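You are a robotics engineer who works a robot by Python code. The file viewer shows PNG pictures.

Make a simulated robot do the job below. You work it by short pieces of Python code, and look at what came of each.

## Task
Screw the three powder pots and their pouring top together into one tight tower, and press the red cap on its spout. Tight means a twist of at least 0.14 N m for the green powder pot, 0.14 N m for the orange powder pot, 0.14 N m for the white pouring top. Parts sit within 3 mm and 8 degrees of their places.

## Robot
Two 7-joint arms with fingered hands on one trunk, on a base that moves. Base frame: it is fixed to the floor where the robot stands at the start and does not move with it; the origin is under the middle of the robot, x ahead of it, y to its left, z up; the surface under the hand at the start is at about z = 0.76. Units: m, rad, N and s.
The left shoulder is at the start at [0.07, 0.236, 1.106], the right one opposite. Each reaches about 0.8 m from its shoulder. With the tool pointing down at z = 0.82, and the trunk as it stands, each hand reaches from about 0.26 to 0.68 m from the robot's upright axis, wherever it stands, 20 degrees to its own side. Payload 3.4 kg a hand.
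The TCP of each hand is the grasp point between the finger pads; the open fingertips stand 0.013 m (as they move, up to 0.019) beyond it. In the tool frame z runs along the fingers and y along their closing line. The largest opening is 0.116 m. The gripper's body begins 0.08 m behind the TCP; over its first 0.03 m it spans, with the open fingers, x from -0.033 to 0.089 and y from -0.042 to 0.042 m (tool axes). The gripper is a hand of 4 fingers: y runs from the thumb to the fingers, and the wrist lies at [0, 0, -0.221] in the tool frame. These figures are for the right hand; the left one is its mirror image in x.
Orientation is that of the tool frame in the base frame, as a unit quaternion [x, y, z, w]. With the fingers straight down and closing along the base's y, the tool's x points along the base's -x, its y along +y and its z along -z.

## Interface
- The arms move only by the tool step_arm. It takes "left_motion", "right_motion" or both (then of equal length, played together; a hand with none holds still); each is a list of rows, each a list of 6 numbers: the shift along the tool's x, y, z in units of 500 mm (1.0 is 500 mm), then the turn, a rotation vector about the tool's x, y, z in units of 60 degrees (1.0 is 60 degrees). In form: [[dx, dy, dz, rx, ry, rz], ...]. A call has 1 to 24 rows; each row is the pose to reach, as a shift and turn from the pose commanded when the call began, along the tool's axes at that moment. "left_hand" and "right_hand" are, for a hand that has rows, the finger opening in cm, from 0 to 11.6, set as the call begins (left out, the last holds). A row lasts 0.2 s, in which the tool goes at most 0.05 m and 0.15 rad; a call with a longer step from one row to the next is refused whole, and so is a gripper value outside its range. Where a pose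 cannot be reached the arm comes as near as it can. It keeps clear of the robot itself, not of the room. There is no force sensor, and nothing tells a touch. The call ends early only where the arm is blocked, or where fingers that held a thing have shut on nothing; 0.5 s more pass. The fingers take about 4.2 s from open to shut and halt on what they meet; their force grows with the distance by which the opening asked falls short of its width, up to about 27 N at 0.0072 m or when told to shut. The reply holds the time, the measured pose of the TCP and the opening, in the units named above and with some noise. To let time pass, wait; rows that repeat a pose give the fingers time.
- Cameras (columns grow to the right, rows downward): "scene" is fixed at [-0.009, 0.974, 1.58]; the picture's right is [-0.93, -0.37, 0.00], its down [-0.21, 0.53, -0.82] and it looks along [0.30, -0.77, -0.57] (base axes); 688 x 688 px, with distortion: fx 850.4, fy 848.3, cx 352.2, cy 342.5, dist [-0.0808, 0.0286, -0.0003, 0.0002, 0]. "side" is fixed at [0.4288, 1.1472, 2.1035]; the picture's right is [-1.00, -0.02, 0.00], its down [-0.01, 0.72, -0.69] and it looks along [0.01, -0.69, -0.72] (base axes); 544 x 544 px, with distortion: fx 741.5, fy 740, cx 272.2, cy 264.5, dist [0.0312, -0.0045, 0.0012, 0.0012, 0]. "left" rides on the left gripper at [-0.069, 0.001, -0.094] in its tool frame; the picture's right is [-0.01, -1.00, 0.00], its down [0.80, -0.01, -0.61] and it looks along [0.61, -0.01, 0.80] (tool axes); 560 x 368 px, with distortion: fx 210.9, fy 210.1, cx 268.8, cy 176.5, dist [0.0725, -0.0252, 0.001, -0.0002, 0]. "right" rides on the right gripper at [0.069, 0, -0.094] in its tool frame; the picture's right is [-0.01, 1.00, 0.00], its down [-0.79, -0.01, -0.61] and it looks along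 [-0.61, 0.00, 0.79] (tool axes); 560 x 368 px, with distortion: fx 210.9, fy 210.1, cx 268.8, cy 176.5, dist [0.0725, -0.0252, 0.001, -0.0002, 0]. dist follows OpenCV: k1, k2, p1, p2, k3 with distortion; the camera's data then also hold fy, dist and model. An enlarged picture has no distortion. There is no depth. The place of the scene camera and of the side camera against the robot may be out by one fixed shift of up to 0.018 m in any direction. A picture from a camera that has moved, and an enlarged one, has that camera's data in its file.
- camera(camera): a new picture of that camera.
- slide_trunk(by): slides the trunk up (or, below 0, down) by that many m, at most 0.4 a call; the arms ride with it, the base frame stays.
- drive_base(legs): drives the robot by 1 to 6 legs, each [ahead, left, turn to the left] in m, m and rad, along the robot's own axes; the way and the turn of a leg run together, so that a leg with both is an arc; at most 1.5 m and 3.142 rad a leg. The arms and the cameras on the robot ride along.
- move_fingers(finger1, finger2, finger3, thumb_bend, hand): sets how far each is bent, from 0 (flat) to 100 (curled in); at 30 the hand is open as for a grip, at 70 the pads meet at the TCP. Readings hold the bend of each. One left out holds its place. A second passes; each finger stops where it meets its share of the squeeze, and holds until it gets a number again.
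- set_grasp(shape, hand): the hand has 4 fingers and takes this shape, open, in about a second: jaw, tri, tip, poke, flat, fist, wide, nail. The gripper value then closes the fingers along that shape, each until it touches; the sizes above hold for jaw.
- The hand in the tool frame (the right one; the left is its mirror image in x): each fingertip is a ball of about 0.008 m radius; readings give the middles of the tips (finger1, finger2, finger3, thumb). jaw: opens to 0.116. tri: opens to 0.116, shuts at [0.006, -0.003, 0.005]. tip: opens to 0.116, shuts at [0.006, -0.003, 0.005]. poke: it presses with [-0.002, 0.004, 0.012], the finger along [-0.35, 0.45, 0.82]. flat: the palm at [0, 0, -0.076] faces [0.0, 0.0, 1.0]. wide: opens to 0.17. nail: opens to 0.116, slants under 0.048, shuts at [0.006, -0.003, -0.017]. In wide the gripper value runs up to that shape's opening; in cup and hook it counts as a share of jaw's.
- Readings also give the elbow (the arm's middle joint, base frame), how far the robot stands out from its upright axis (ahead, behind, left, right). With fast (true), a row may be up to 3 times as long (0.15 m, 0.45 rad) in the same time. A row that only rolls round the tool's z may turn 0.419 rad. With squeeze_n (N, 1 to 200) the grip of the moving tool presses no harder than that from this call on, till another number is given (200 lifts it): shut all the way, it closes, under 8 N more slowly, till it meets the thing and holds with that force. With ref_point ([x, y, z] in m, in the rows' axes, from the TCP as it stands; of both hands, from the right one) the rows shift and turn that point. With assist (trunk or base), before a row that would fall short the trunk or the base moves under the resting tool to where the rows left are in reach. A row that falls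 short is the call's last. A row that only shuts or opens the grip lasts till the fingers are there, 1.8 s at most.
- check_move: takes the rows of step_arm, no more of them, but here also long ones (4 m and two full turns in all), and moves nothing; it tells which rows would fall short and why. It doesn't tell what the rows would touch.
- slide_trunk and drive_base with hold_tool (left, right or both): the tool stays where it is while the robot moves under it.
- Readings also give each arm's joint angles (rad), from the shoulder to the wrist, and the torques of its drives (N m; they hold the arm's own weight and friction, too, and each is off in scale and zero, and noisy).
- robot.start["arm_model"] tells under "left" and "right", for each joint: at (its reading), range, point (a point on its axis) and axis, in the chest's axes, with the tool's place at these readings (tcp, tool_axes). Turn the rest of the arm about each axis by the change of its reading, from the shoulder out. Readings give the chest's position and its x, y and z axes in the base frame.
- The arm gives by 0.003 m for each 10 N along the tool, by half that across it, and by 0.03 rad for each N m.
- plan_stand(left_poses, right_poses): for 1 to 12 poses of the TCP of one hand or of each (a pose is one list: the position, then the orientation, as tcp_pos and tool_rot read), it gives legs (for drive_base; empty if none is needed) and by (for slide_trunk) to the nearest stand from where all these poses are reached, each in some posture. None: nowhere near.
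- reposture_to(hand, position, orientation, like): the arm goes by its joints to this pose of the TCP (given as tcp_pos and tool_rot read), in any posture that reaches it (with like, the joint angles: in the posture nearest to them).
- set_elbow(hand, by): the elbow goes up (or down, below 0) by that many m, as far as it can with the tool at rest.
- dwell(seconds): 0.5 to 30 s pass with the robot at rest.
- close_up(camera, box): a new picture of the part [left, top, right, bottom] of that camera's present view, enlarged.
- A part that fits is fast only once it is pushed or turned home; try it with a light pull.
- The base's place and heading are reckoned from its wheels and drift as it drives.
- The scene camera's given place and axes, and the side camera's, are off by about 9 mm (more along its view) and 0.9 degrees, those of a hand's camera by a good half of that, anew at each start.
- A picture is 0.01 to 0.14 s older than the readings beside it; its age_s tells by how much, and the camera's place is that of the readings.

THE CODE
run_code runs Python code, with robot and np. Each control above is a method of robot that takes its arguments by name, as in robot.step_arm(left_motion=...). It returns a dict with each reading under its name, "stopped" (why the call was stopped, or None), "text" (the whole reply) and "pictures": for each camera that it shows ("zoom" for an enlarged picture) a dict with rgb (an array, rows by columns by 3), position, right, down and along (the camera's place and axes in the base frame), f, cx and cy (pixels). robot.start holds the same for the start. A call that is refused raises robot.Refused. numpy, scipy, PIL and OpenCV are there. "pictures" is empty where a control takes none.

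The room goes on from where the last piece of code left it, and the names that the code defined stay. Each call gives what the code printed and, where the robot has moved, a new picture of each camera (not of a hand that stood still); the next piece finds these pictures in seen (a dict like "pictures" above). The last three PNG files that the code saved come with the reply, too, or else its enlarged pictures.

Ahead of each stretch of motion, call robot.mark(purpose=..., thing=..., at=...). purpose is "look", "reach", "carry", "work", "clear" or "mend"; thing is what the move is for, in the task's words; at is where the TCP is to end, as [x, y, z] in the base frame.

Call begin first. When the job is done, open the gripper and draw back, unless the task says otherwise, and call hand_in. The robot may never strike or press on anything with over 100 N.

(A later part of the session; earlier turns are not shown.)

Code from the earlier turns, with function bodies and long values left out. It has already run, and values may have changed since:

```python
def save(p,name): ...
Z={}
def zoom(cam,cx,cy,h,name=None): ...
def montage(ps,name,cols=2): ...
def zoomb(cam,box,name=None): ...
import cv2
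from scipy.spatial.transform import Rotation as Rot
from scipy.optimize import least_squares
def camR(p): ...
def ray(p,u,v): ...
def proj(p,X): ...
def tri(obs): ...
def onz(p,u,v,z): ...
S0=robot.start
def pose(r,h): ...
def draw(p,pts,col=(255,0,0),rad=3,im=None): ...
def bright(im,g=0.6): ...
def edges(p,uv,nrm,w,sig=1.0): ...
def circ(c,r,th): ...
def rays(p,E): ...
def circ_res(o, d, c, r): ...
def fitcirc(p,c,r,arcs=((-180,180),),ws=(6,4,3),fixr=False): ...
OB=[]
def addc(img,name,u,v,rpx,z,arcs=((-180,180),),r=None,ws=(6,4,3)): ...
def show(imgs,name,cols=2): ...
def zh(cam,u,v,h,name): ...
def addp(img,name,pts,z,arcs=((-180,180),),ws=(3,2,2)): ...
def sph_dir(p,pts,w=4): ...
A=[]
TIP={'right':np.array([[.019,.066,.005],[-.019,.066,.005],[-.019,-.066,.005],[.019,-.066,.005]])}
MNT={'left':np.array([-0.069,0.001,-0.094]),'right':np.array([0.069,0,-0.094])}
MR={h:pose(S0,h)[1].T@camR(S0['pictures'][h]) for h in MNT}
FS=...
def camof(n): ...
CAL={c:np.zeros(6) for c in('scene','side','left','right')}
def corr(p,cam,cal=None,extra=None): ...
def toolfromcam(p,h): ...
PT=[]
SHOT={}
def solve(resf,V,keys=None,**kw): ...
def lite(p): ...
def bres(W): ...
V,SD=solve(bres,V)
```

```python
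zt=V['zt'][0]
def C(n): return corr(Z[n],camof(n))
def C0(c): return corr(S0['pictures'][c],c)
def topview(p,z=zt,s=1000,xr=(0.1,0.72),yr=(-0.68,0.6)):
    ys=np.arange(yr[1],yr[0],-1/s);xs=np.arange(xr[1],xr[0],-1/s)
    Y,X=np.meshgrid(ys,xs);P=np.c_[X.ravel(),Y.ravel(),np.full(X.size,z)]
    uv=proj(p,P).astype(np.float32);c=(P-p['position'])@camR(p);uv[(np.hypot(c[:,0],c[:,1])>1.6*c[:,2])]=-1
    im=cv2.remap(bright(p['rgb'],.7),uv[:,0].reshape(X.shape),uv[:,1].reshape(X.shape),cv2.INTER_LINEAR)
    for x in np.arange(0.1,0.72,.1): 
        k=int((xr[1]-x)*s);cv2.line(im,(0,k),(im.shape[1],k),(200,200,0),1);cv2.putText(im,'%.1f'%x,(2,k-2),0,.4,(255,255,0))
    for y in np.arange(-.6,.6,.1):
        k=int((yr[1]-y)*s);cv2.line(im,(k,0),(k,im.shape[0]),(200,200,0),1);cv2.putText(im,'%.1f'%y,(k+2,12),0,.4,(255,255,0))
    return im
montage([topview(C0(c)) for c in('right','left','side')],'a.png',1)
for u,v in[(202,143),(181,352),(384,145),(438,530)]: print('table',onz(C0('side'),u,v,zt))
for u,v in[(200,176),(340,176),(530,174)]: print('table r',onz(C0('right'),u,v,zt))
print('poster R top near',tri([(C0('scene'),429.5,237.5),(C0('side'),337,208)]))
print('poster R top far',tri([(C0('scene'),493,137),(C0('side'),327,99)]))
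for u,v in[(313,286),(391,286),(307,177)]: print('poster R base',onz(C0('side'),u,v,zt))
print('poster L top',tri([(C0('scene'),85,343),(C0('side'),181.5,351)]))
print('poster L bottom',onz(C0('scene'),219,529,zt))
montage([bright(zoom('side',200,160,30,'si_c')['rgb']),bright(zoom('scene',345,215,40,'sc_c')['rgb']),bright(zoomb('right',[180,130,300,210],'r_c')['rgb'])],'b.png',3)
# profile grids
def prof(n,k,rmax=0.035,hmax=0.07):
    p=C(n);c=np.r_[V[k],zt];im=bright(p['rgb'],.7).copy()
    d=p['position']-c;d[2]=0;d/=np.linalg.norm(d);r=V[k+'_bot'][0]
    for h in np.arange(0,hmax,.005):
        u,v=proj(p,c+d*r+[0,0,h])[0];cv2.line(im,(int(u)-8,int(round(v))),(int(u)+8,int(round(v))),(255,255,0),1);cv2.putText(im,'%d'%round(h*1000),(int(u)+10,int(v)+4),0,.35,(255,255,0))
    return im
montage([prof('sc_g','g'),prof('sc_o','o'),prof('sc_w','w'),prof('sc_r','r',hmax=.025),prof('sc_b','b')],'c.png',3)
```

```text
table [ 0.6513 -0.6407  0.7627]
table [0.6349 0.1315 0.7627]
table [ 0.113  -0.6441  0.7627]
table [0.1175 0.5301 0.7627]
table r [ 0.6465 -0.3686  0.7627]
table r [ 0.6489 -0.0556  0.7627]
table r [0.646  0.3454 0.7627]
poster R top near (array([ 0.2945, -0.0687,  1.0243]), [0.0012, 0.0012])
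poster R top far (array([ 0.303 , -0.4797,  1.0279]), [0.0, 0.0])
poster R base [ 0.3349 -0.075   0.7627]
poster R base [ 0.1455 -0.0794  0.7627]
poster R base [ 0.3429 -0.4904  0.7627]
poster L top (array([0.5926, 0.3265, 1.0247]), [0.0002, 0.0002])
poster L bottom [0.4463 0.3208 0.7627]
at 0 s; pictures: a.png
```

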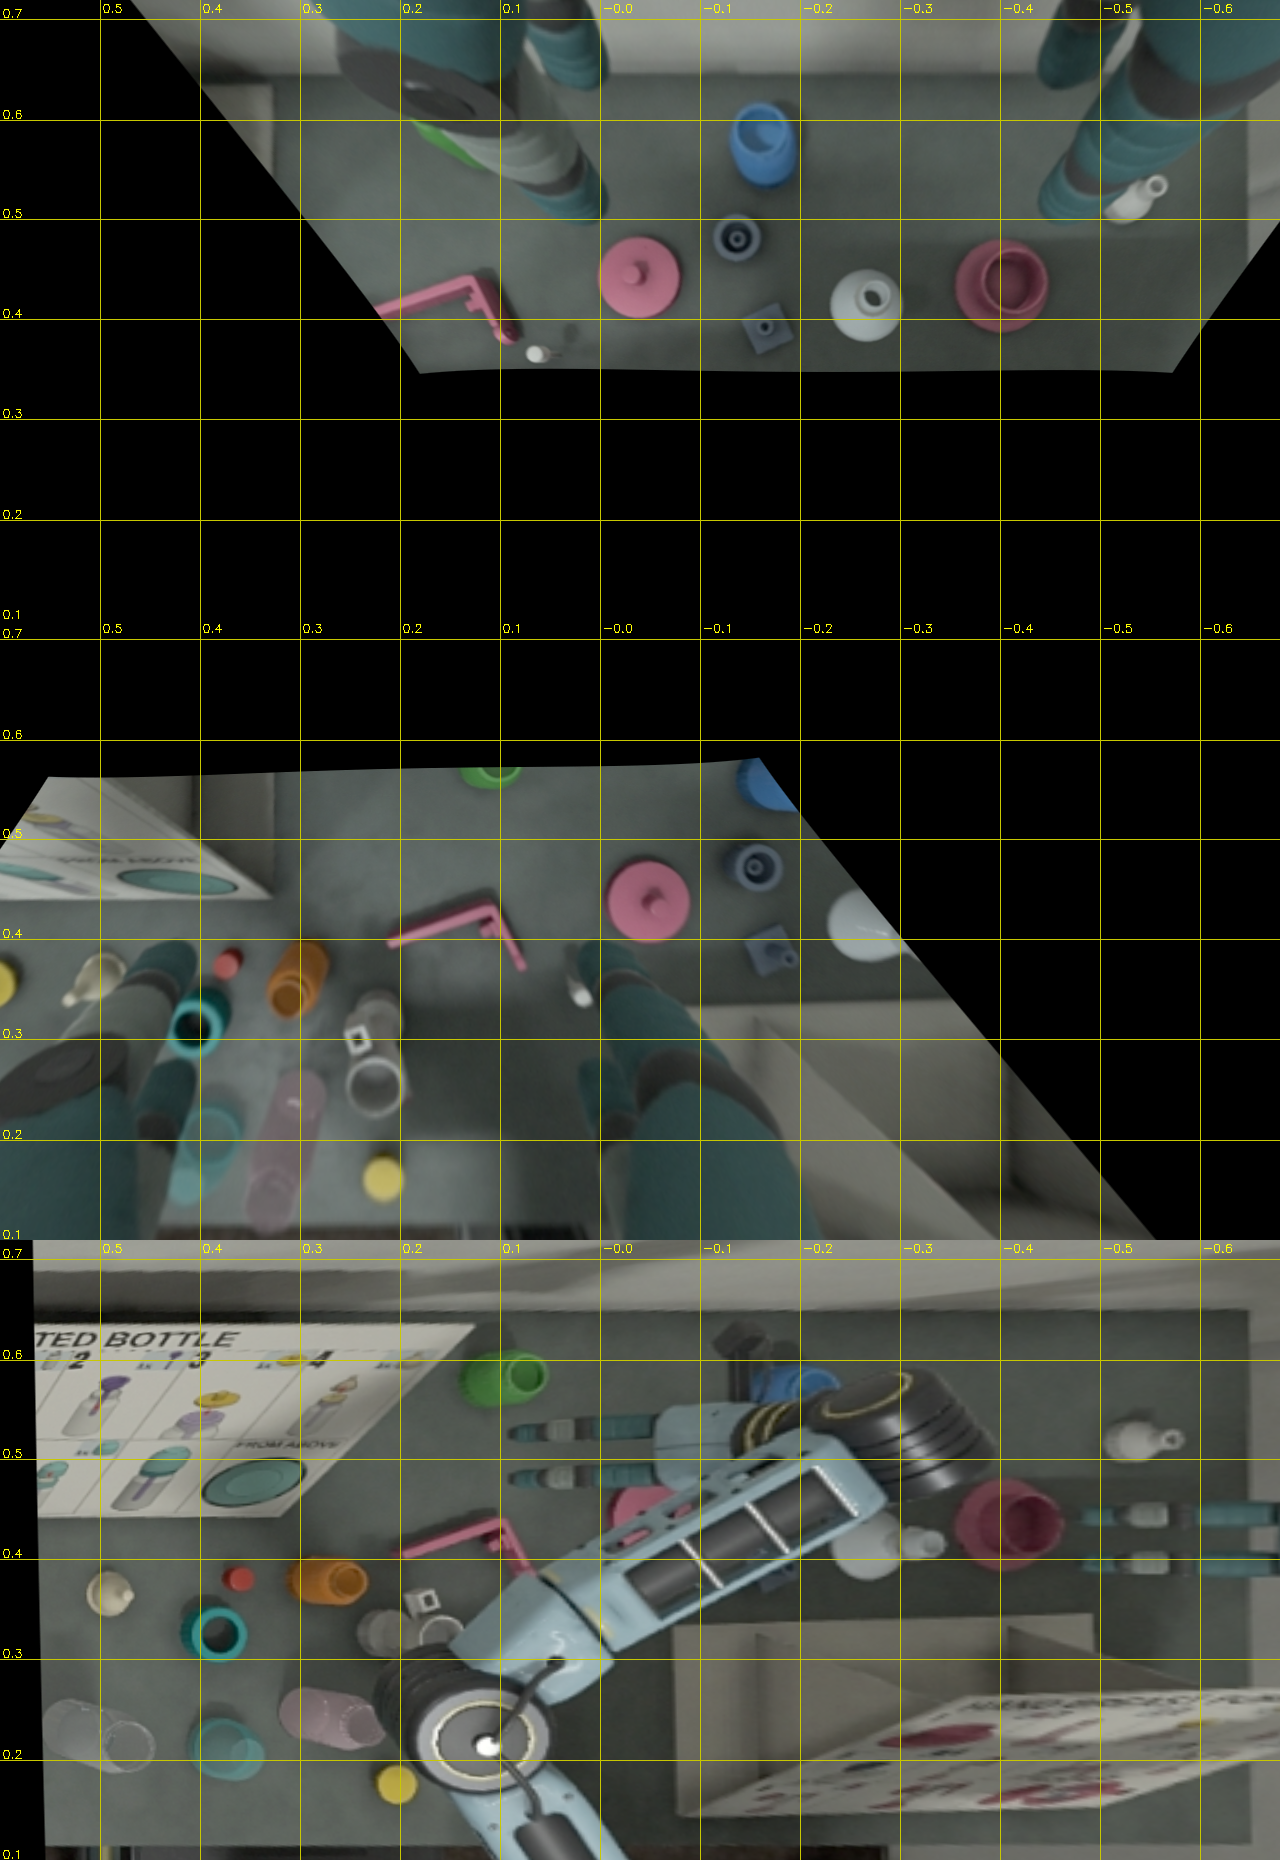

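View /workdir/runs/start0/b.png

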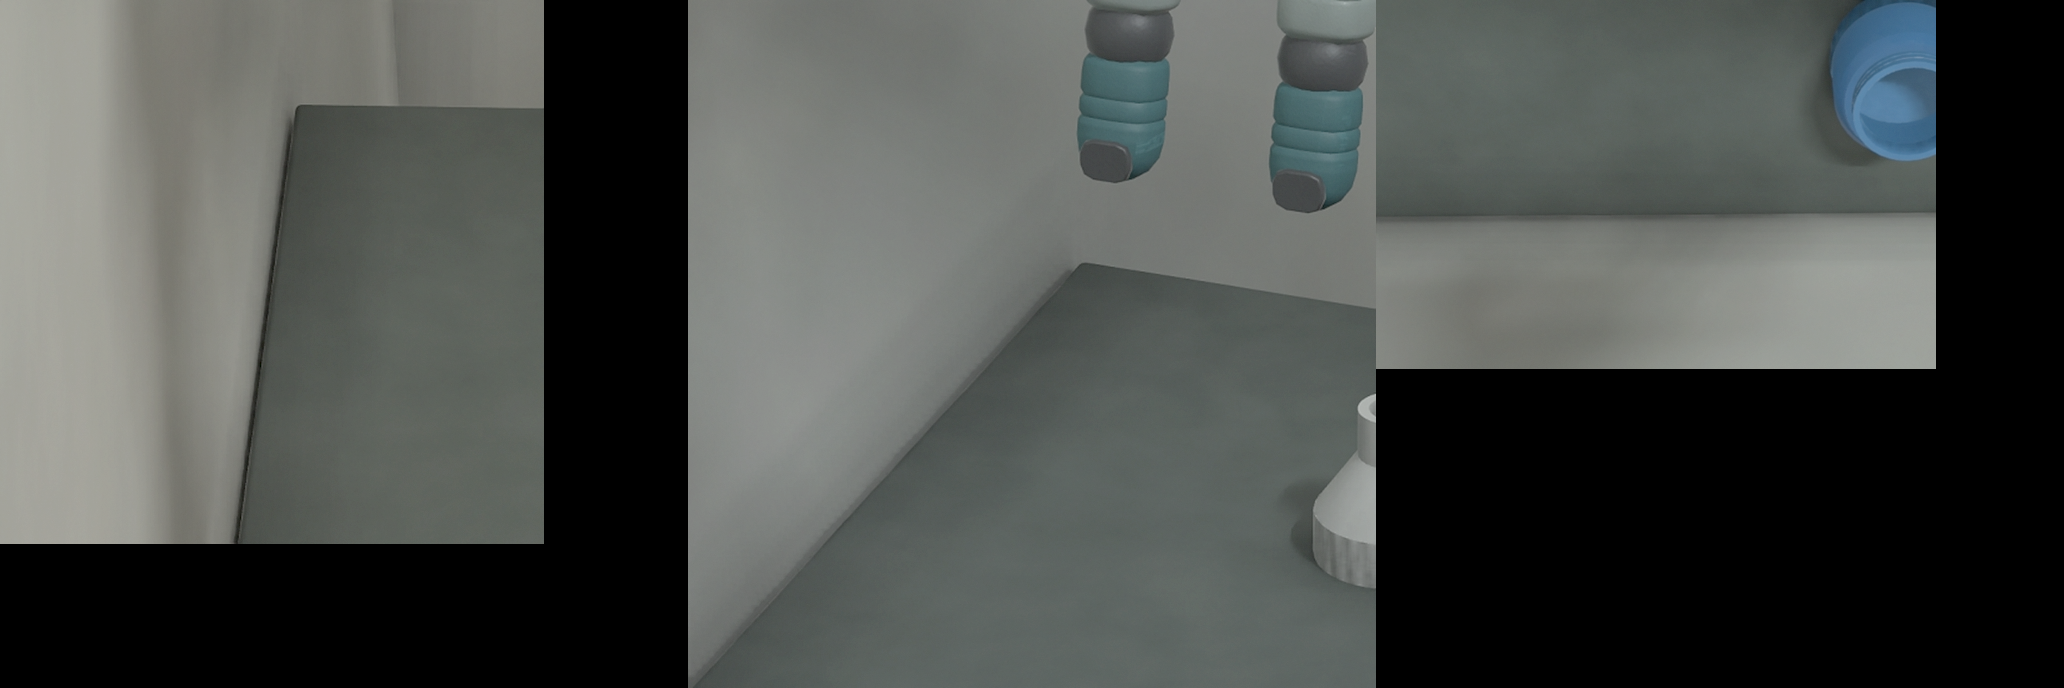

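View /workdir/runs/start0/c.png

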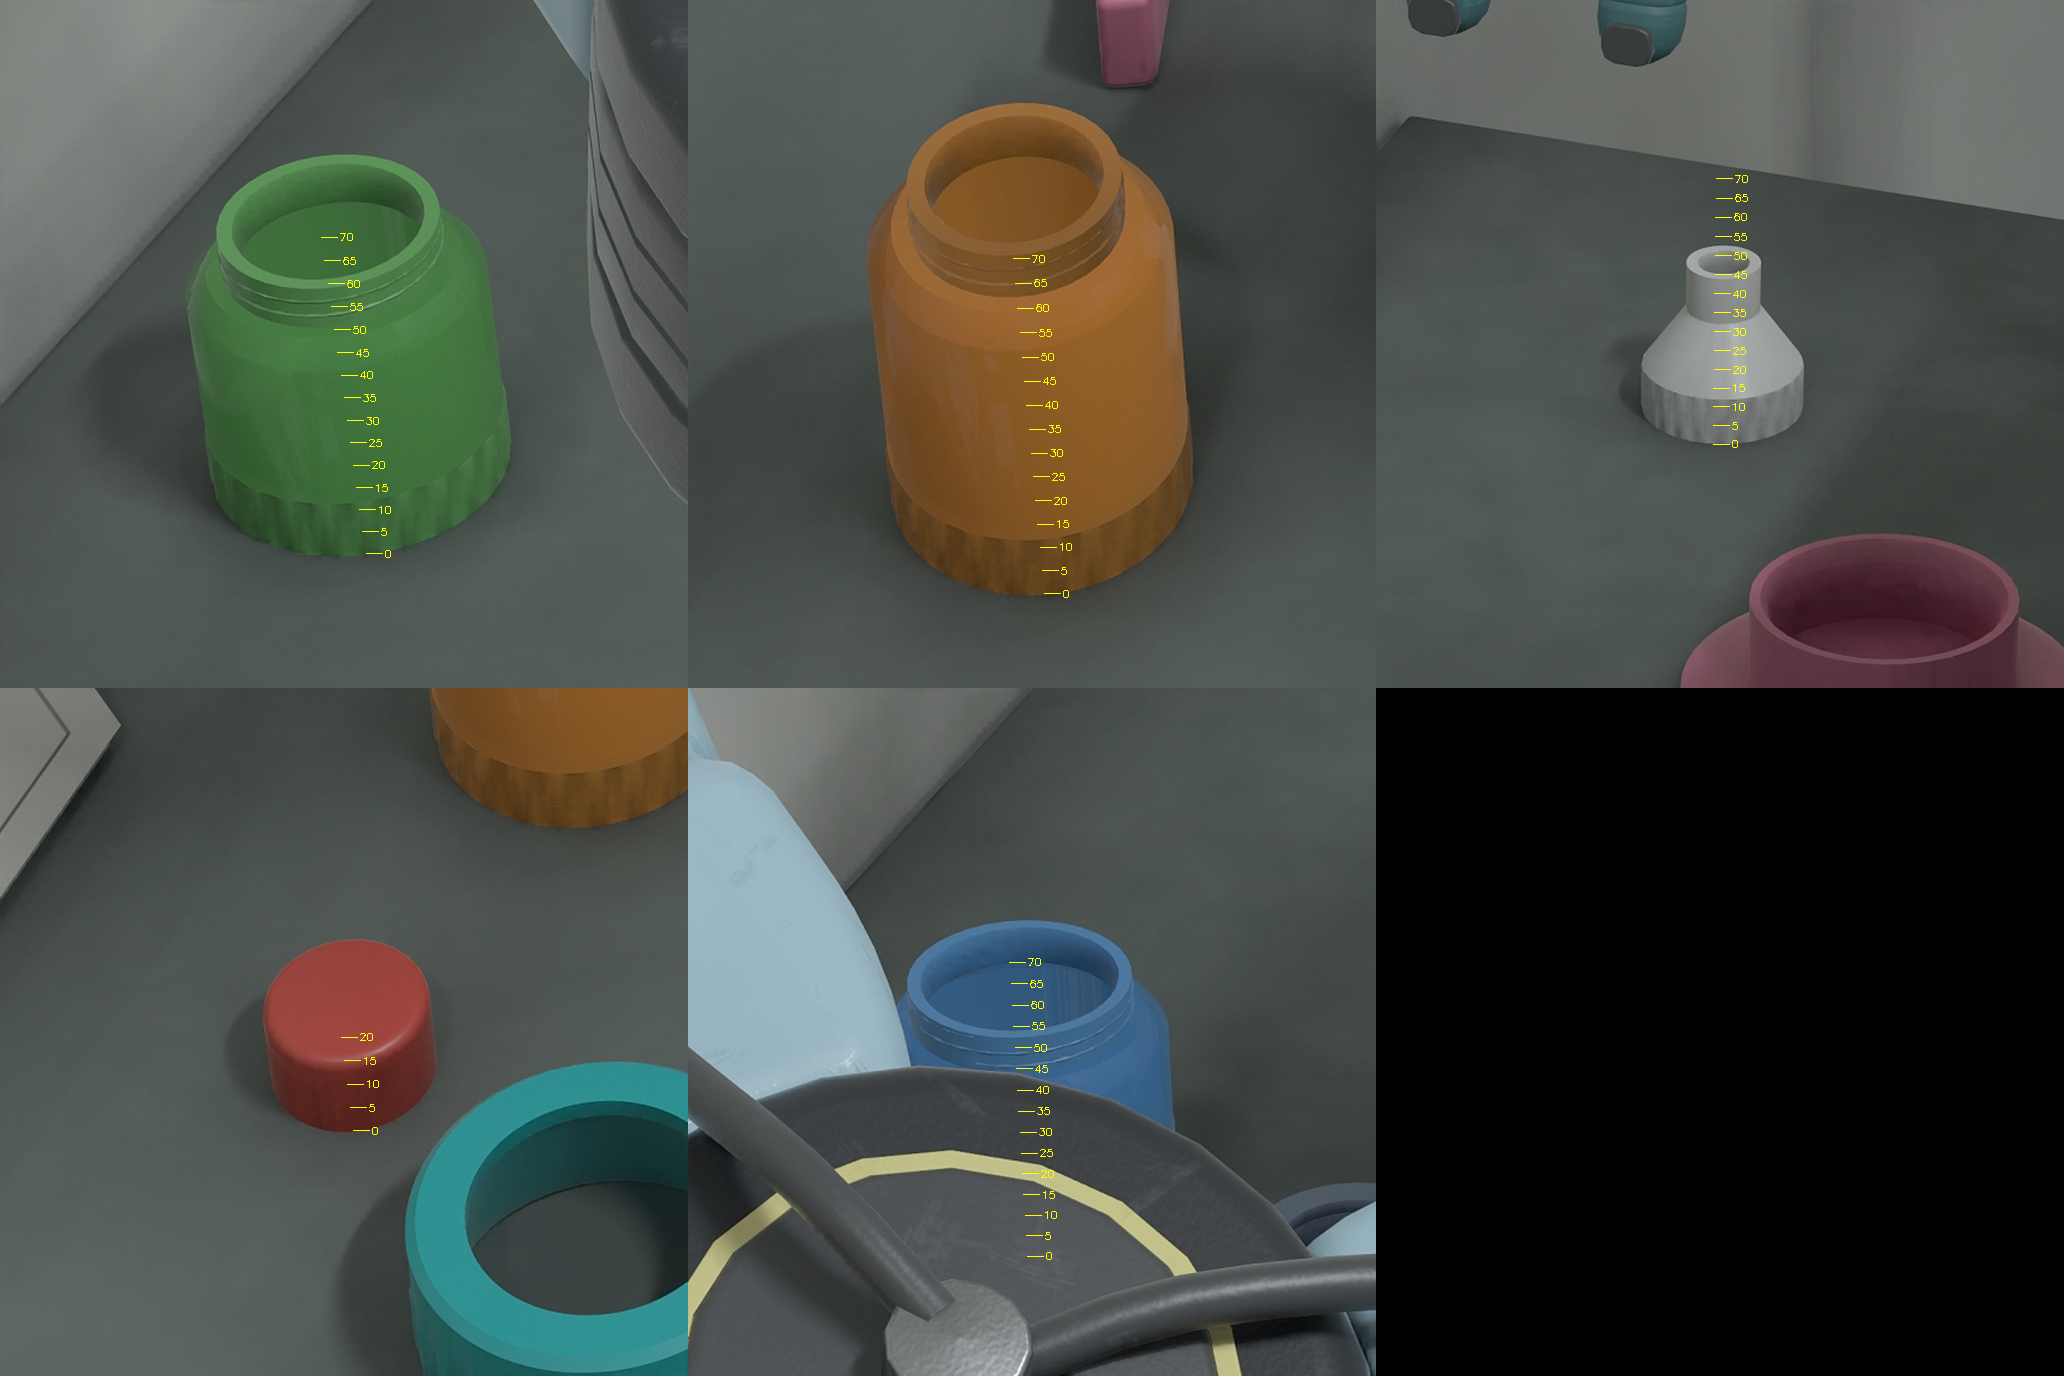

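```python
AM=S0['arm_model']
def fk(h,q,r=None):
    r=r or LAST;m=AM[h];R=np.eye(3);t=np.zeros(3);pts=[];ax=[]
    for i in range(7):
        p=np.array(m['point'][i]);a=np.array(m['axis'][i]);a=a/np.linalg.norm(a)
        pts.append(R@p+t);ax.append(R@a)
        Ri=Rot.from_rotvec(a*(q[i]-m['at'][i])).as_matrix();t=t+R@(p-Ri@p);R=R@Ri
    Cc=np.array(r['chest axes']).T;c=np.array(r['chest position'])
    return Cc@(R@np.array(m['tcp'])+t)+c,Cc@R@np.array(m['tool_axes']).T,np.array(pts)@Cc.T+c,np.array(ax)@Cc.T
LAST=S0
def ik(h,q,t,R,r=None,n=30):
    q=np.array(q,float);lo,hi=np.array(AM[h]['range']).T
    for i in range(n):
        p,Rc,pts,ax=fk(h,q,r);e=np.r_[t-p,Rot.from_matrix(R@Rc.T).as_rotvec()]
        if np.linalg.norm(e)<1e-5: break
        J=np.r_[np.cross(ax,p-pts).T,ax.T];q=np.clip(q+J.T@np.linalg.solve(J@J.T+1e-5*np.eye(6),e),lo,hi)
    return q,np.linalg.norm(e)
DOWN=np.array([[-1,0,0],[0,1,0],[0,0,-1.]])
def Rz(d): return Rot.from_euler('z',d,degrees=True).as_matrix()
def RD(yaw): return Rz(yaw)@DOWN
def segd(a,b,c,d):
    s=np.linspace(0,1,30)[:,None];A=a+(b-a)*s;v=d-c;t=np.clip((A-c)@v/(v@v),0,1);return np.linalg.norm(A-(c+t[:,None]*v),axis=1).min()
PR=(np.array([.2945,-.069,1.025]),np.array([.303,-.48,1.028]))
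def armclear(h,q,r=None):
    p,R,pts,ax=fk(h,q,r);return round(min(segd(pts[1],pts[3],*PR),segd(pts[3],pts[5],*PR)),3)
def sim(h,q,way,r=None):
    for (t0,y0),(t1,y1) in zip(way[:-1],way[1:]):
        for s in np.linspace(0,1,25)[1:]:
            q,e=ik(h,q,np.array(t0)+(np.array(t1)-t0)*s,RD(y0+(y1-y0)*s),r)
        print(h,np.array(t1),y1,'q',q.round(2),'e',round(e,4),'elbow',fk(h,q,r)[2][3].round(3),armclear(h,q,r))
    return q
for h in('left','right'): print(fk(h,S0[h+'_joint angles'])[:2])
T=np.array([0.53,-0.01])
sim('right',S0['right_joint angles'],[([.422,-.219,1.044],0),([.5616,-.166,.855],0),([.5616,-.166,.797],0),([*T,.80],0),([.52,-.2,.92],60),([.517,-.521,.83],120),([.517,-.521,.783],120),([*T,.93],250)])
sim('left',S0['left_joint angles'],[([.488,.21,1.016],0),([.5786,.117,.86],170),([.5786,.117,.80],170),([*T,.85],200)])
def rows_from(t0,R0,poses):
    out=[];prev=np.zeros(3)
    for t,R in poses:
        v=Rot.from_matrix(R0.T@R).as_rotvec();n=np.linalg.norm(v)
        if n>1e-6:
            alt=v-2*np.pi*v/n
            if np.linalg.norm(alt-prev)<np.linalg.norm(v-prev): v=alt
        prev=v;out.append([float(x) for x in np.r_[R0.T@(np.array(t)-t0)/0.5,v/np.radians(60)]])
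    return out
CMD={h:(toolfromcam(S0['pictures'][h],h)[0],DOWN.copy()) for h in('left','right')}
print(CMD)
r=robot.check_move(right_motion=rows_from(*CMD['right'],[([.5616,-.166,.855],RD(0)),([.5616,-.166,.797],RD(0)),([*T,.80],RD(0)),([.52,-.2,.92],RD(60)),([.517,-.521,.83],RD(120)),([.517,-.521,.783],RD(120)),([*T,.93],RD(250))]))
print(r['text'])
r=robot.check_move(left_motion=rows_from(*CMD['left'],[([.53,.16,.95],RD(90)),([.5786,.117,.86],RD(170)),([.5786,.117,.80],RD(170)),([*T,.85],RD(200)),([*T,.85],RD(100)),([*T,.85],RD(0)),([*T,.85],RD(-100))]))
print(r['text'])
```

```text
(array([0.4874, 0.2107, 1.0186]), array([[-1.    ,  0.0003,  0.0033],
       [ 0.0003,  1.    ,  0.0001],
       [-0.0033,  0.0001, -1.    ]]))
(array([ 0.4185, -0.2197,  1.0457]), array([[-1.    ,  0.0009,  0.0024],
       [ 0.0009,  1.    ,  0.0015],
       [-0.0024,  0.0015, -1.    ]]))
right [ 0.5616 -0.166   0.855 ] 0 q [-1.15  2.57  0.93  1.32 -1.12  1.19  2.26] e 0.1756 elbow [ 0.299 -0.366  1.19 ] 0.154
right [ 0.5616 -0.166   0.797 ] 0 q [-1.15  2.57  0.82  1.31 -1.09  1.04  2.25] e 0.2551 elbow [ 0.299 -0.367  1.187] 0.15
right [ 0.53 -0.01  0.8 ] 0 q [-1.15  2.57  1.02  1.42 -1.23  1.08  2.65] e 0.4881 elbow [ 0.299 -0.364  1.192] 0.155
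right [ 0.52 -0.2   0.92] 60 q [-1.11  2.48  1.04  1.56 -1.2   1.36  1.28] e 0.0 elbow [ 0.284 -0.385  1.196] 0.161
right [ 0.517 -0.521  0.83 ] 120 q [-1.15  2.2   0.55  1.01 -0.97  1.17 -0.7 ] e 0.0056 elbow [ 0.24  -0.447  1.156] 0.098
right [ 0.517 -0.521  0.783] 120 q [-1.15  2.46  0.06  0.95 -0.36  0.95 -0.93] e 0.0485 elbow [ 0.277 -0.407  1.168] 0.108
right [ 0.53 -0.01  0.93] 250 q [-1.15  2.57  1.25  1.36 -1.2   1.4  -1.75] e 0.3978 elbow [ 0.298 -0.362  1.198] 0.16
left [0.5786 0.117  0.86  ] 170 q [ 1.34  0.32 -1.25  1.1  -1.88  1.69  2.12] e 0.0 elbow [0.334 0.297 1.055] 0.321
left [0.5786 0.117  0.8   ] 170 q [ 1.25  0.3  -1.29  1.05 -1.93  1.57  2.09] e 0.0 elbow [0.329 0.292 1.03 ] 0.315
left [ 0.53 -0.01  0.85] 200 q [ 1.29  0.06 -1.25  1.1  -1.96  1.71  2.89] e 0.0 elbow [0.337 0.224 1.041] 0.222
{'left': (array([0.4874, 0.2103, 1.0163]), array([[-1.,  0.,  0.],
       [ 0.,  1.,  0.],
       [ 0.,  0., -1.]])), 'right': (array([ 0.4219, -0.2185,  1.0446]), array([[-1.,  0.,  0.],
       [ 0.,  1.,  0.],
       [ 0.,  0., -1.]]))}
right hand would fall short: row 1, 2, 3, 4, 6, 7 (row 1: joint 1, 2 at its end (1 is at the shoulder); short by 0.052 m and 0.0 rad; another posture of the arm reaches the last pose; with assist the robot looks for a place from which the rows are in reach)
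right fingertips at the last pose, as now bent (base frame): [[0.596, -0.016, 0.925], [0.583, -0.052, 0.925], [0.459, -0.007, 0.925], [0.472, 0.029, 0.925]]
every row is in reach
left fingertips at the last pose, as now bent (base frame): [[0.592, -0.04, 0.845], [0.599, -0.003, 0.845], [0.469, 0.02, 0.845], [0.462, -0.017, 0.845]]
at 0 s; pictures: scene, side
```

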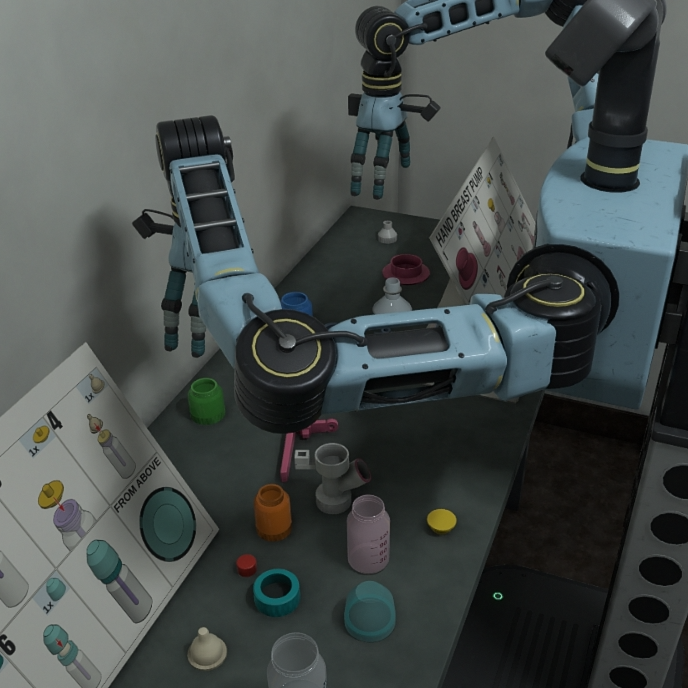

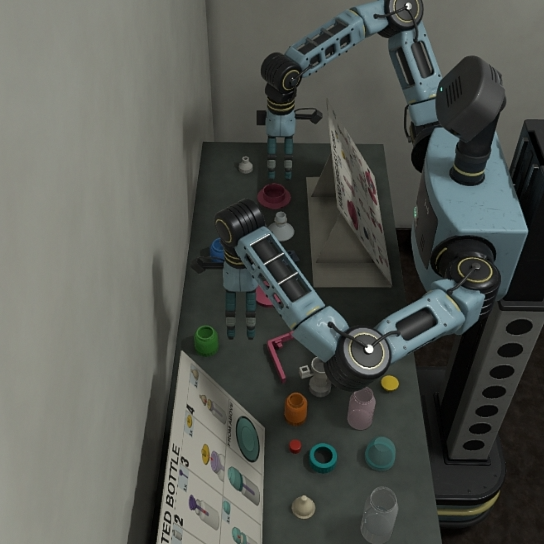

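```python
rng=np.random.default_rng(0)
def postures(h,t,R,r=None,n=150):
    lo,hi=np.array(AM[h]['range']).T;out=[]
    for i in range(n):
        q,e=ik(h,lo+(hi-lo)*rng.random(7),np.array(t),R,r,n=25)
        if e<1e-3: out.append(q)
    return out
def with_trunk(dz,dx=0,dy=0):
    r=dict(S0);r['chest position']=np.array(S0['chest position'])+[dx,dy,dz];return r
for t,yaw in(([.5616,-.166,.797],0),([.517,-.521,.783],120)):
    Q=postures('right',t,RD(yaw));Q.sort(key=lambda q:q[0])
    print(t)
    for q in Q[::max(1,len(Q)//12)]: print(q.round(2),fk('right',q)[2][3].round(3),armclear('right',q))
```

```text
[0.5616, -0.166, 0.797]
[ 0.74 -0.25  0.1   1.24  2.86  1.96  1.56] [ 0.27 -0.17  0.93] 0.084
[ 0.77 -0.4   0.31  1.24  2.61  1.9   1.43] [ 0.268 -0.137  0.943] 0.073
[ 0.77  0.06 -0.31  1.24 -2.86  1.96  1.87] [ 0.281 -0.244  0.93 ] 0.085
[ 0.81  0.15 -0.45  1.24  0.45 -1.92 -1.18] [ 0.285 -0.266  0.938] 0.078
[ 0.88  0.27 -0.64  1.24 -2.47  1.86  2.07] [ 0.292 -0.292  0.953] 0.064
[ 0.94  0.34 -0.77  1.24 -2.33  1.81  2.13] [ 0.296 -0.307  0.967] 0.052
[ 0.99  0.38 -0.89  1.24 -2.23  1.76  2.17] [ 0.3   -0.318  0.979] 0.041
[ 1.1   0.45 -1.09  1.24  1.09 -1.66 -0.91] [ 0.307 -0.332  1.003] 0.019
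[ 1.25  0.5  -1.33  1.24 -1.86  1.55  2.28] [ 0.313 -0.342  1.033] 0.01
[ 1.56  0.49 -1.84  1.24 -1.49  1.3   2.3 ] [ 0.325 -0.341  1.096] 0.07
[ 1.69  0.44 -2.08  1.24  1.84 -1.19 -0.86] [ 0.328 -0.331  1.125] 0.096
[ 1.8   0.38 -2.27  1.24  2.01 -1.09 -0.9 ] [ 0.331 -0.317  1.148] 0.115
[ 1.87  0.31 -2.43  1.24  2.18 -1.01 -0.95] [ 0.332 -0.301  1.166] 0.129
[0.517, -0.521, 0.783]
[ 0.75  0.71 -0.12  0.95  0.6  -1.75  2.3 ] [ 0.234 -0.411  0.973] 0.047
[ 0.75  0.74 -0.18  0.95  0.66 -1.74  2.32] [ 0.232 -0.417  0.977] 0.044
[ 0.8   0.84 -0.4   0.95  0.86 -1.67  2.39] [ 0.226 -0.432  0.993] 0.032
[ 0.89  0.28  0.68  0.95  2.77  1.8  -1.25] [ 0.285 -0.328  0.961] 0.062
[ 0.93  0.97 -0.79  0.95 -1.99  1.55 -0.68] [ 0.221 -0.449  1.021] 0.011
[ 0.97  0.99 -0.88  0.95 -1.93  1.53 -0.66] [ 0.221 -0.452  1.027] 0.007
[ 1.04  0.14  1.02  0.95 -0.78 -1.7   1.73] [ 0.309 -0.299  0.986] 0.032
[ 1.25  0.06  1.41  0.95  1.93  1.53 -1.52] [ 0.33  -0.281  1.027] 0.01
[ 1.41  0.06  1.69  0.95  1.64  1.39 -1.55] [ 0.338 -0.281  1.061] 0.041
[ 1.6   1.03 -2.03  0.95 -1.29  1.23 -0.65] [ 0.234 -0.457  1.099] 0.046
[ 1.65  1.01 -2.14  0.95 -1.23  1.2  -0.66] [ 0.237 -0.455  1.106] 0.051
[ 1.7   0.18  2.23  0.95  1.03  1.12 -1.48] [ 0.336 -0.307  1.123] 0.094
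[ 1.82  0.3   2.52  0.95 -2.49 -1.    1.78] [ 0.325 -0.333  1.148] 0.111
[ 1.84  0.91 -2.56  0.95 -0.92  1.08 -0.73] [ 0.251 -0.442  1.131] 0.071
at 0 s; pictures: none, as the robot has not moved
```

```python
def ikq3(h,q,t,R,q3,r=None):
    q=np.array(q,float);q[2]=q3
    for i in range(40):
        p,Rc,pts,ax=fk(h,q,r);e=np.r_[t-p,Rot.from_matrix(R@Rc.T).as_rotvec()]
        J=np.r_[np.cross(ax,p-pts).T,ax.T];J[:,2]=0;d=J.T@np.linalg.solve(J@J.T+1e-5*np.eye(6),e);q=q+d*min(1,.3/max(abs(d).max(),1e-9))
    return q,np.linalg.norm(e)
for dz in(.06,.09,.12):
    r=with_trunk(dz)
    for q3 in(-1.5,-1.9,-2.3):
        q,e=ikq3('right',[1.6,1,-2,.95,-1.29,1.23,-.65],np.array([.517,-.521,.783]),RD(120),q3,r)
        q2,e2=ikq3('right',[1.6,.45,-2,1.2,-1.4,1.23,2.3],np.array([.5616,-.166,.797]),RD(0),q3,r)
        print(dz,q3,'white',q.round(2),round(e,4),armclear('right',q,r),'blue',q2.round(2),armclear('right',q2,r))
r=with_trunk(.1);qa=np.array(S0['right_joint angles'])
for t,yaw,q3 in(([.52,-.18,1.0],0,-2.2),([.48,-.2,1.1],0,-2.3),([.55,-.17,.9],20,-2.2)):
    qb,e=ikq3('right',[1.6,.45,-2,1.2,-1.4,1.23,2.3],np.array(t),RD(yaw),q3,r);print(qb,e)
    for s in np.linspace(0,1,11):
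        q=qa+(qb-qa)*s;p,R,pts,ax=fk('right',q,r);print(round(s,1),p.round(3),'z',R[:,2].round(2),'elbow',pts[3].round(3),'wrist',pts[5].round(3))
```

```text
0.06 -1.5 white [ 1.19  0.96 -1.5   0.8  -1.56  1.24 -0.7 ] 0.0 0.049 blue [ 1.24  0.46 -1.5   1.13 -1.81  1.37  2.26] 0.059
0.06 -1.9 white [ 1.38  0.95 -1.9   0.8  -1.3   1.14 -0.71] 0.0 0.065 blue [ 1.46  0.44 -1.9   1.13 -1.5   1.19  2.27] 0.105
0.06 -2.3 white [ 1.54  0.89 -2.3   0.8  -1.01  1.05 -0.76] 0.0 0.081 blue [ 1.66  0.32 -2.3   1.13 -1.14  1.    2.22] 0.143
0.09 -1.5 white [ 1.13  0.88 -1.5   0.67 -1.53  1.19 -0.75] 0.0 0.061 blue [ 1.18  0.42 -1.5   1.06 -1.84  1.32  2.23] 0.074
0.09 -1.9 white [ 1.29  0.87 -1.9   0.67 -1.24  1.1  -0.77] 0.0 0.075 blue [ 1.4   0.4  -1.9   1.06 -1.52  1.15  2.25] 0.115
0.09 -2.3 white [ 1.43  0.82 -2.3   0.67 -0.92  1.01 -0.82] 0.0 0.089 blue [ 1.59  0.29 -2.3   1.06 -1.15  0.96  2.2 ] 0.149
0.12 -1.5 white [ 1.09  0.77 -1.5   0.47 -1.48  1.14 -0.85] 0.0 0.073 blue [ 1.13  0.38 -1.5   0.96 -1.86  1.27  2.19] 0.089
0.12 -1.9 white [ 1.2   0.76 -1.9   0.47 -1.15  1.07 -0.87] 0.0 0.083 blue [ 1.33  0.35 -1.9   0.96 -1.53  1.1   2.21] 0.124
0.12 -2.3 white [ 1.3   0.71 -2.3   0.47 -0.79  1.01 -0.92] 0.0 0.091 blue [ 1.5   0.26 -2.3   0.96 -1.15  0.93  2.16] 0.154
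[ 2.0512  0.5779 -2.2     1.5495 -1.1437  1.2562  2.3459] 3.6826328715265744e-16
0.0 [ 0.419 -0.22   1.146] z [ 0.  0. -1.] elbow [ 0.168 -0.387  1.415] wrist [ 0.418 -0.22   1.367]
0.1 [ 0.43  -0.309  1.168] z [ 0.12  0.11 -0.99] elbow [ 0.116 -0.433  1.394] wrist [ 0.403 -0.333  1.387]
0.2 [ 0.426 -0.374  1.16 ] z [ 0.21  0.24 -0.95] elbow [ 0.078 -0.47   1.352] wrist [ 0.38  -0.426  1.37 ]
0.3 [ 0.424 -0.402  1.127] z [ 0.26  0.38 -0.89] elbow [ 0.064 -0.495  1.299] wrist [ 0.367 -0.486  1.324]
0.4 [ 0.434 -0.39   1.084] z [ 0.25  0.52 -0.82] elbow [ 0.074 -0.508  1.245] wrist [ 0.378 -0.505  1.265]
0.5 [ 0.452 -0.345  1.047] z [ 0.19  0.62 -0.76] elbow [ 0.106 -0.509  1.203] wrist [ 0.409 -0.483  1.214]
0.6 [ 0.47  -0.28   1.021] z [ 0.09  0.67 -0.73] elbow [ 0.153 -0.497  1.18 ] wrist [ 0.45  -0.429  1.184]
0.7 [ 0.48  -0.215  1.005] z [-0.03  0.64 -0.77] elbow [ 0.205 -0.475  1.181] wrist [ 0.486 -0.357  1.175]
0.8 [ 0.485 -0.169  0.994] z [-0.1   0.51 -0.85] elbow [ 0.251 -0.444  1.206] wrist [ 0.508 -0.282  1.183]
0.9 [ 0.495 -0.155  0.988] z [-0.1   0.29 -0.95] elbow [ 0.282 -0.407  1.249] wrist [ 0.517 -0.219  1.199]
1.0 [ 0.52 -0.18  1.  ] z [-0.  0. -1.] elbow [ 0.293 -0.366  1.304] wrist [ 0.52  -0.18   1.221]
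[ 2.393   0.6533 -2.3     1.6904 -0.9598  1.3798  2.3086] 3.026994359262454e-16
0.0 [ 0.419 -0.22   1.146] z [ 0.  0. -1.] elbow [ 0.168 -0.387  1.415] wrist [ 0.418 -0.22   1.367]
0.1 [ 0.423 -0.306  1.175] z [ 0.12  0.11 -0.99] elbow [ 0.109 -0.432  1.396] wrist [ 0.397 -0.331  1.393]
0.2 [ 0.414 -0.365  1.174] z [ 0.21  0.25 -0.94] elbow [ 0.068 -0.468  1.355] wrist [ 0.368 -0.421  1.383]
0.3 [ 0.41  -0.386  1.152] z [ 0.26  0.41 -0.87] elbow [ 0.052 -0.493  1.302] wrist [ 0.353 -0.477  1.345]
0.4 [ 0.419 -0.369  1.123] z [ 0.25  0.57 -0.79] elbow [ 0.063 -0.507  1.25 ] wrist [ 0.364 -0.494  1.297]
0.5 [ 0.436 -0.322  1.101] z [ 0.18  0.68 -0.72] elbow [ 0.098 -0.51   1.213] wrist [ 0.396 -0.471  1.26 ]
0.6 [ 0.449 -0.26   1.091] z [ 0.06  0.71 -0.7 ] elbow [ 0.146 -0.5    1.199] wrist [ 0.435 -0.418  1.245]
0.7 [ 0.454 -0.202  1.086] z [-0.05  0.66 -0.75] elbow [ 0.195 -0.481  1.212] wrist [ 0.466 -0.349  1.251]
0.8 [ 0.456 -0.166  1.082] z [-0.12  0.52 -0.85] elbow [ 0.232 -0.455  1.249] wrist [ 0.482 -0.281  1.27 ]
0.9 [ 0.463 -0.164  1.082] z [-0.1   0.29 -0.95] elbow [ 0.25  -0.422  1.302] wrist [ 0.484 -0.227  1.293]
1.0 [ 0.48 -0.2   1.1 ] z [-0.  0. -1.] elbow [ 0.241 -0.385  1.363] wrist [ 0.48  -0.2    1.321]
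[ 1.7848  0.4502 -2.2     1.3203 -1.2196  1.1183  1.9482] 5.147386921841162e-16
0.0 [ 0.419 -0.22   1.146] z [ 0.  0. -1.] elbow [ 0.168 -0.387  1.415] wrist [ 0.418 -0.22   1.367]
0.1 [ 0.438 -0.314  1.163] z [ 0.13  0.12 -0.98] elbow [ 0.12  -0.435  1.39 ] wrist [ 0.41  -0.341  1.381]
0.2 [ 0.438 -0.386  1.147] z [ 0.22  0.25 -0.94] elbow [ 0.087 -0.473  1.345] wrist [ 0.39  -0.441  1.356]
0.3 [ 0.438 -0.421  1.101] z [ 0.27  0.38 -0.89] elbow [ 0.074 -0.498  1.289] wrist [ 0.379 -0.506  1.297]
0.4 [ 0.447 -0.413  1.041] z [ 0.26  0.51 -0.82] elbow [ 0.085 -0.509  1.232] wrist [ 0.389 -0.526  1.223]
0.5 [ 0.464 -0.366  0.986] z [ 0.2   0.61 -0.77] elbow [ 0.117 -0.506  1.185] wrist [ 0.42  -0.501  1.155]
0.6 [ 0.482 -0.296  0.943] z [ 0.09  0.66 -0.74] elbow [ 0.163 -0.49   1.156] wrist [ 0.461 -0.442  1.108]
0.7 [ 0.492 -0.224  0.915] z [-0.03  0.63 -0.77] elbow [ 0.216 -0.462  1.148] wrist [ 0.499 -0.364  1.086]
0.8 [ 0.499 -0.172  0.896] z [-0.11  0.51 -0.85] elbow [ 0.266 -0.425  1.164] wrist [ 0.525 -0.284  1.085]
0.9 [ 0.515 -0.153  0.887] z [-0.11  0.29 -0.95] elbow [ 0.304 -0.381  1.198] wrist [ 0.54  -0.216  1.097]
1.0 [ 0.55 -0.17  0.9 ] z [-0.  0. -1.] elbow [ 0.325 -0.334  1.245] wrist [ 0.55  -0.17   1.121]
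at 0 s; pictures: none, as the robot has not moved
```

```python
for dz,dx in((.14,.05),(.15,.06),(.17,.07)):
    r=with_trunk(dz,dx)
    for q3 in(-1.5,-2.2):
        q,e=ikq3('right',[1.6,1,-2,.95,-1.29,1.23,-.65],np.array([.517,-.521,.783]),RD(120),q3,r)
        print(dz,dx,q3,'white',q.round(2),round(e,4),armclear('right',q,r))
a=zoom('scene',560,540,128,'sc_col');b=zoom('side',450,420,94,'si_col');c=zoomb('left',[230,200,410,310],'l_col')
ims=[]
for n in('sc_col','si_col','l_col'):
    p=C(n);im=bright(p['rgb'],.5).copy()
    for x,col in((0.115,(0,255,0)),(0.05,(255,255,0)),(0.0,(255,0,0)),(-.05,(0,255,255))):
        im=draw(p,np.c_[np.full(11,x),np.linspace(-.1,.1,11),np.full(11,zt)],col,1.5,im)
    ims.append(im)
montage(ims,'a.png',3)
```

```text
0.14 0.05 -1.5 white [ 0.98  1.02 -1.5   0.89 -1.53  1.04 -0.67] 0.0 0.089
0.14 0.05 -2.2 white [ 1.34  0.96 -2.2   0.89 -1.09  0.87 -0.73] 0.0 0.117
0.15 0.06 -1.5 white [ 0.95  1.04 -1.5   0.92 -1.53  1.01 -0.66] 0.0 0.095
0.15 0.06 -2.2 white [ 1.32  0.98 -2.2   0.92 -1.1   0.84 -0.72] 0.0 0.122
0.17 0.07 -1.5 white [ 0.91  1.02 -1.5   0.89 -1.52  0.97 -0.68] 0.0 0.104
0.17 0.07 -2.2 white [ 1.26  0.96 -2.2   0.89 -1.07  0.79 -0.74] 0.0 0.13
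at 0 s; pictures: none, as the robot has not moved
```

View /workdir/runs/start0/a.png

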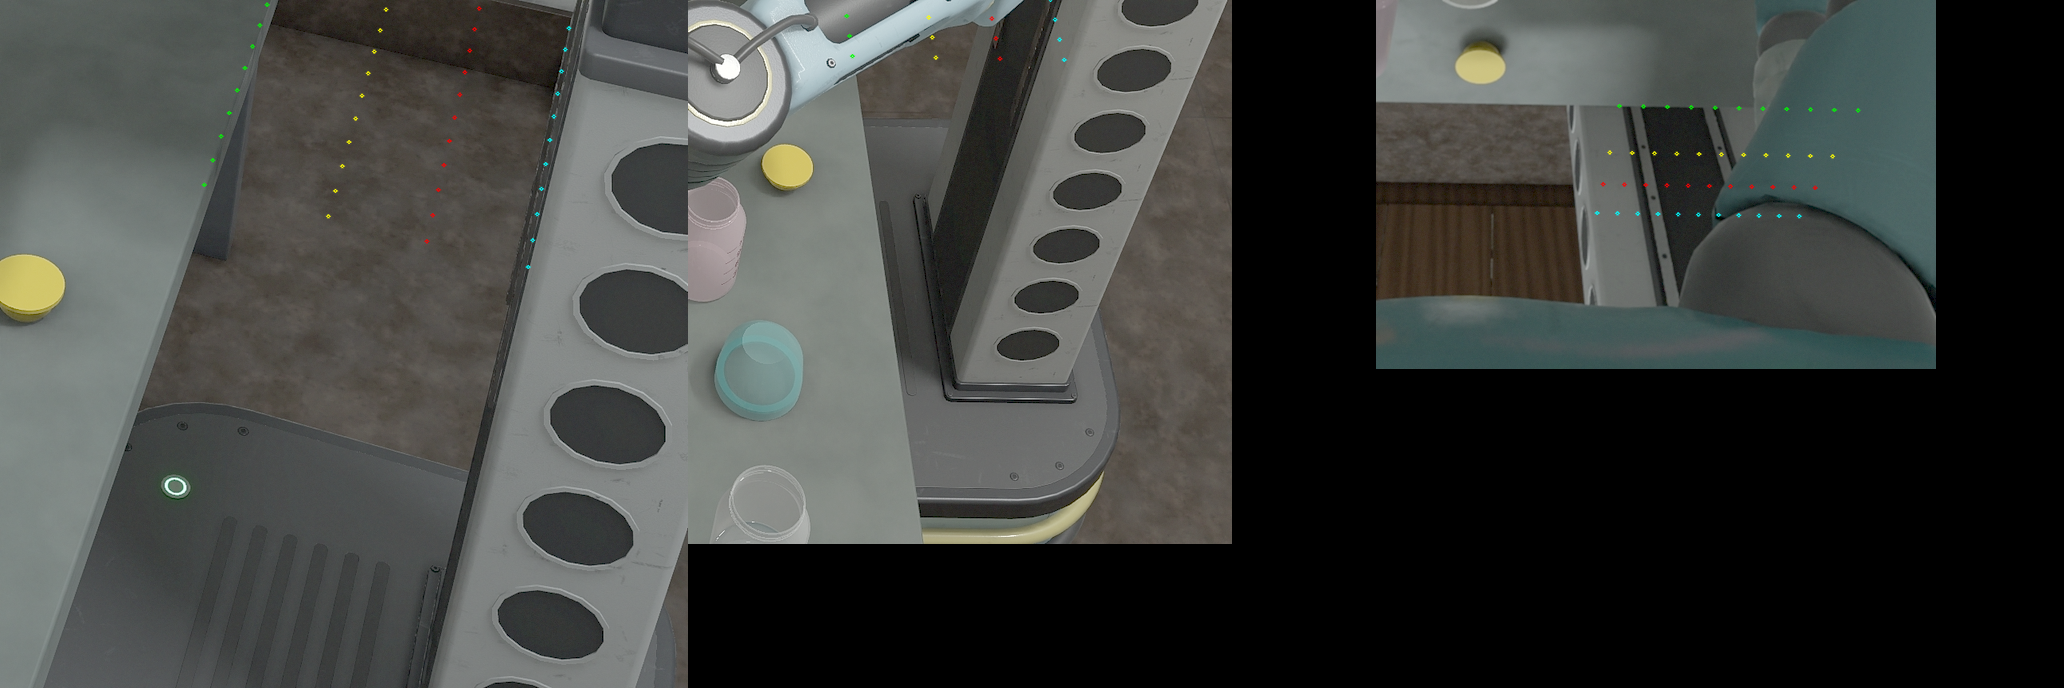

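```python
LOG=[]
def rep(r,hands=('left','right')):
    global LAST
    LAST=r;LOG.append({k:v for k,v in r.items() if k!='pictures'})
    print('t',r.get('t'),'stopped',r['stopped'],'chest',r['chest position'],'base',r['robot x, y, heading'])
    for h in hands:
        t,R=pose(r,h)
        print(h,t,'z',R[:,2].round(3),'x',R[:,0].round(3),'w',r[h+'_gripper_width'],'q',r[h+'_joint angles'],'tau',r[h+'_joint torques'],'elbow',r[h+'_elbow'])
robot.mark(purpose='reach',thing='blue powder pot',at=[0.5616,-0.1663,0.797])
r=robot.slide_trunk(by=0.17,hold_tool='left');rep(r);print(r['text'])
if r['stopped'] is None:
    r=robot.drive_base(legs=[[0.08,0,0]],hold_tool='left');rep(r);print(r['text'])
qa=np.array(r['right_joint angles'])
for t,yaw,q3 in(([.555,-.168,.9],0,-2.2),([.555,-.168,.9],20,-2.4),([.55,-.17,.96],0,-2.3),([.55,-.17,1.0],0,-2.2)):
    qb,e=ikq3('right',[1.6,.45,-2,1.2,-1.4,1.23,2.3],np.array(t),RD(yaw),q3)
    Pp=np.array([fk('right',qa+(qb-qa)*s)[0] for s in np.linspace(0,1,21)]);d=Pp[-1]-Pp[0];d/=np.linalg.norm(d)
    print(t,qb.round(2),'dev',np.linalg.norm(np.cross(Pp-Pp[0],d),axis=1).max(),Pp.min(0),Pp.max(0))
```

```text
t 3.1 stopped None chest [0.003, 0.0005, 1.2756] base [0.0036, 0.0024, -0.001]
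left [0.4906 0.21   1.0159] z [-0.004  0.    -1.   ] x [-1.     0.     0.004] w 0.1158 q [1.258, 0.834, -1.29, 1.726, -1.77, 1.648, -0.717] tau [11.55, 1.98, 6.13, 0.63, 0.14, -0.02, 0.01] elbow [0.2686, 0.4208, 1.2209]
right [ 0.4203 -0.2201  1.213 ] z [-0.002  0.002 -1.   ] x [-1.    -0.     0.002] w 0.116 q [-0.33, 2.501, 0.553, 1.904, -0.733, 1.339, 2.227] tau [9.47, 3.22, 3.4, -4.29, 0.05, 0.03, 0.03] elbow [0.1678, -0.3899, 1.4835]
t: 3.1
left_tcp_pos: [0.4906, 0.21, 1.0159]
left_tool_rot: [0.0, 1.0, 0.0, -0.002]
left_gripper_width: 0.1158
left_shape: jaw
left_bend: [30.0, 30.0, 30.0, 30.0]
left_fingertips: [[-0.0189, 0.0663, 0.0052], [0.0191, 0.0656, 0.0051], [0.0193, -0.0656, 0.0048], [-0.019, -0.0661, 0.0055]]
left_joint angles: [1.258, 0.834, -1.29, 1.726, -1.77, 1.648, -0.717]
left_joint torques: [11.55, 1.98, 6.13, 0.63, 0.14, -0.02, 0.01]
left_elbow: [0.2686, 0.4208, 1.2209]
right_tcp_pos: [0.4203, -0.2201, 1.213]
right_tool_rot: [0.0, 1.0, 0.001, -0.001]
right_gripper_width: 0.116
right_shape: jaw
right_bend: [30.0, 30.0, 30.0, 30.0]
right_fingertips: [[0.0181, 0.0666, 0.0048], [-0.0186, 0.066, 0.0051], [-0.0194, -0.066, 0.0046], [0.0198, -0.0658, 0.0048]]
right_joint angles: [-0.33, 2.501, 0.553, 1.904, -0.733, 1.339, 2.227]
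right_joint torques: [9.47, 3.22, 3.4, -4.29, 0.05, 0.03, 0.03]
right_elbow: [0.1678, -0.3899, 1.4835]
trunk travel left (down, up): [-0.783, 0.157]
robot x, y, heading: [0.0036, 0.0024, -0.001]
stands out: [0.585, 0.263, 0.492, 0.464]
chest position: [0.003, 0.0005, 1.2756]
chest axes: [[1.0, 0.0, -0.0025], [0.0, 1.0, -0.0001], [0.0025, 0.0001, 1.0]]
t 5.5 stopped None chest [0.0813, 0.0004, 1.2759] base [0.0824, 0.0019, 0.002]
left [0.4884 0.2113 1.017 ] z [-0.002  0.    -1.   ] x [-1.     0.     0.002] w 0.1158 q [1.194, 1.028, -1.276, 2.093, -1.752, 1.639, -0.541] tau [9.0, 1.82, 5.77, 0.01, 0.11, 0.02, -0.01] elbow [0.306, 0.4584, 1.2245]
right [ 0.4997 -0.2198  1.2145] z [-0.     0.002 -1.   ] x [-1.    -0.002 -0.   ] w 0.116 q [-0.33, 2.501, 0.553, 1.901, -0.733, 1.34, 2.225] tau [8.97, 3.19, 3.26, -4.2, -0.03, -0.11, 0.0] elbow [0.2487, -0.3877, 1.4841]
t: 5.5
left_tcp_pos: [0.4884, 0.2113, 1.017]
left_tool_rot: [0.0, 1.0, 0.0, -0.001]
left_gripper_width: 0.1158
left_shape: jaw
left_bend: [30.0, 30.0, 30.0, 30.0]
left_fingertips: [[-0.0189, 0.0663, 0.0052], [0.0191, 0.0656, 0.0051], [0.0193, -0.0656, 0.0048], [-0.019, -0.0661, 0.0055]]
left_joint angles: [1.194, 1.028, -1.276, 2.093, -1.752, 1.639, -0.541]
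left_joint torques: [9.0, 1.82, 5.77, 0.01, 0.11, 0.02, -0.01]
left_elbow: [0.306, 0.4584, 1.2245]
right_tcp_pos: [0.4997, -0.2198, 1.2145]
right_tool_rot: [-0.001, 1.0, 0.001, 0.0]
right_gripper_width: 0.116
right_shape: jaw
right_bend: [30.0, 30.0, 30.0, 30.0]
right_fingertips: [[0.0181, 0.0666, 0.0048], [-0.0186, 0.066, 0.0051], [-0.0194, -0.066, 0.0046], [0.0198, -0.0658, 0.0048]]
right_joint angles: [-0.33, 2.501, 0.553, 1.901, -0.733, 1.34, 2.225]
right_joint torques: [8.97, 3.19, 3.26, -4.2, -0.03, -0.11, 0.0]
right_elbow: [0.2487, -0.3877, 1.4841]
trunk travel left (down, up): [-0.783, 0.157]
robot x, y, heading: [0.0824, 0.0019, 0.002]
stands out: [0.504, 0.263, 0.525, 0.463]
chest position: [0.0813, 0.0004, 1.2759]
chest axes: [[1.0, 0.001, -0.0016], [-0.001, 1.0, -0.0002], [0.0016, 0.0002, 1.0]]
[0.555, -0.168, 0.9] [ 1.67  0.58 -2.2   1.62 -1.5   1.    2.56] dev 0.21002618979196525 [ 0.4966 -0.4166  0.9   ] [ 0.555  -0.1525  1.223 ]
[0.555, -0.168, 0.9] [ 1.81  0.48 -2.4   1.62 -1.34  0.86  2.18] dev 0.19512265128801887 [ 0.4966 -0.4049  0.8983] [ 0.555  -0.1233  1.2227]
[0.55, -0.17, 0.96] [ 1.91  0.59 -2.3   1.73 -1.35  1.01  2.55] dev 0.18766974413165025 [ 0.4966 -0.3986  0.9597] [ 0.55   -0.1369  1.2264]
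[0.55, -0.17, 1.0] [ 1.94  0.66 -2.2   1.77 -1.34  1.14  2.54] dev 0.18503306352682541 [ 0.4966 -0.3966  0.9997] [ 0.55   -0.1468  1.2294]
at 6 s; pictures: scene, right, side
```

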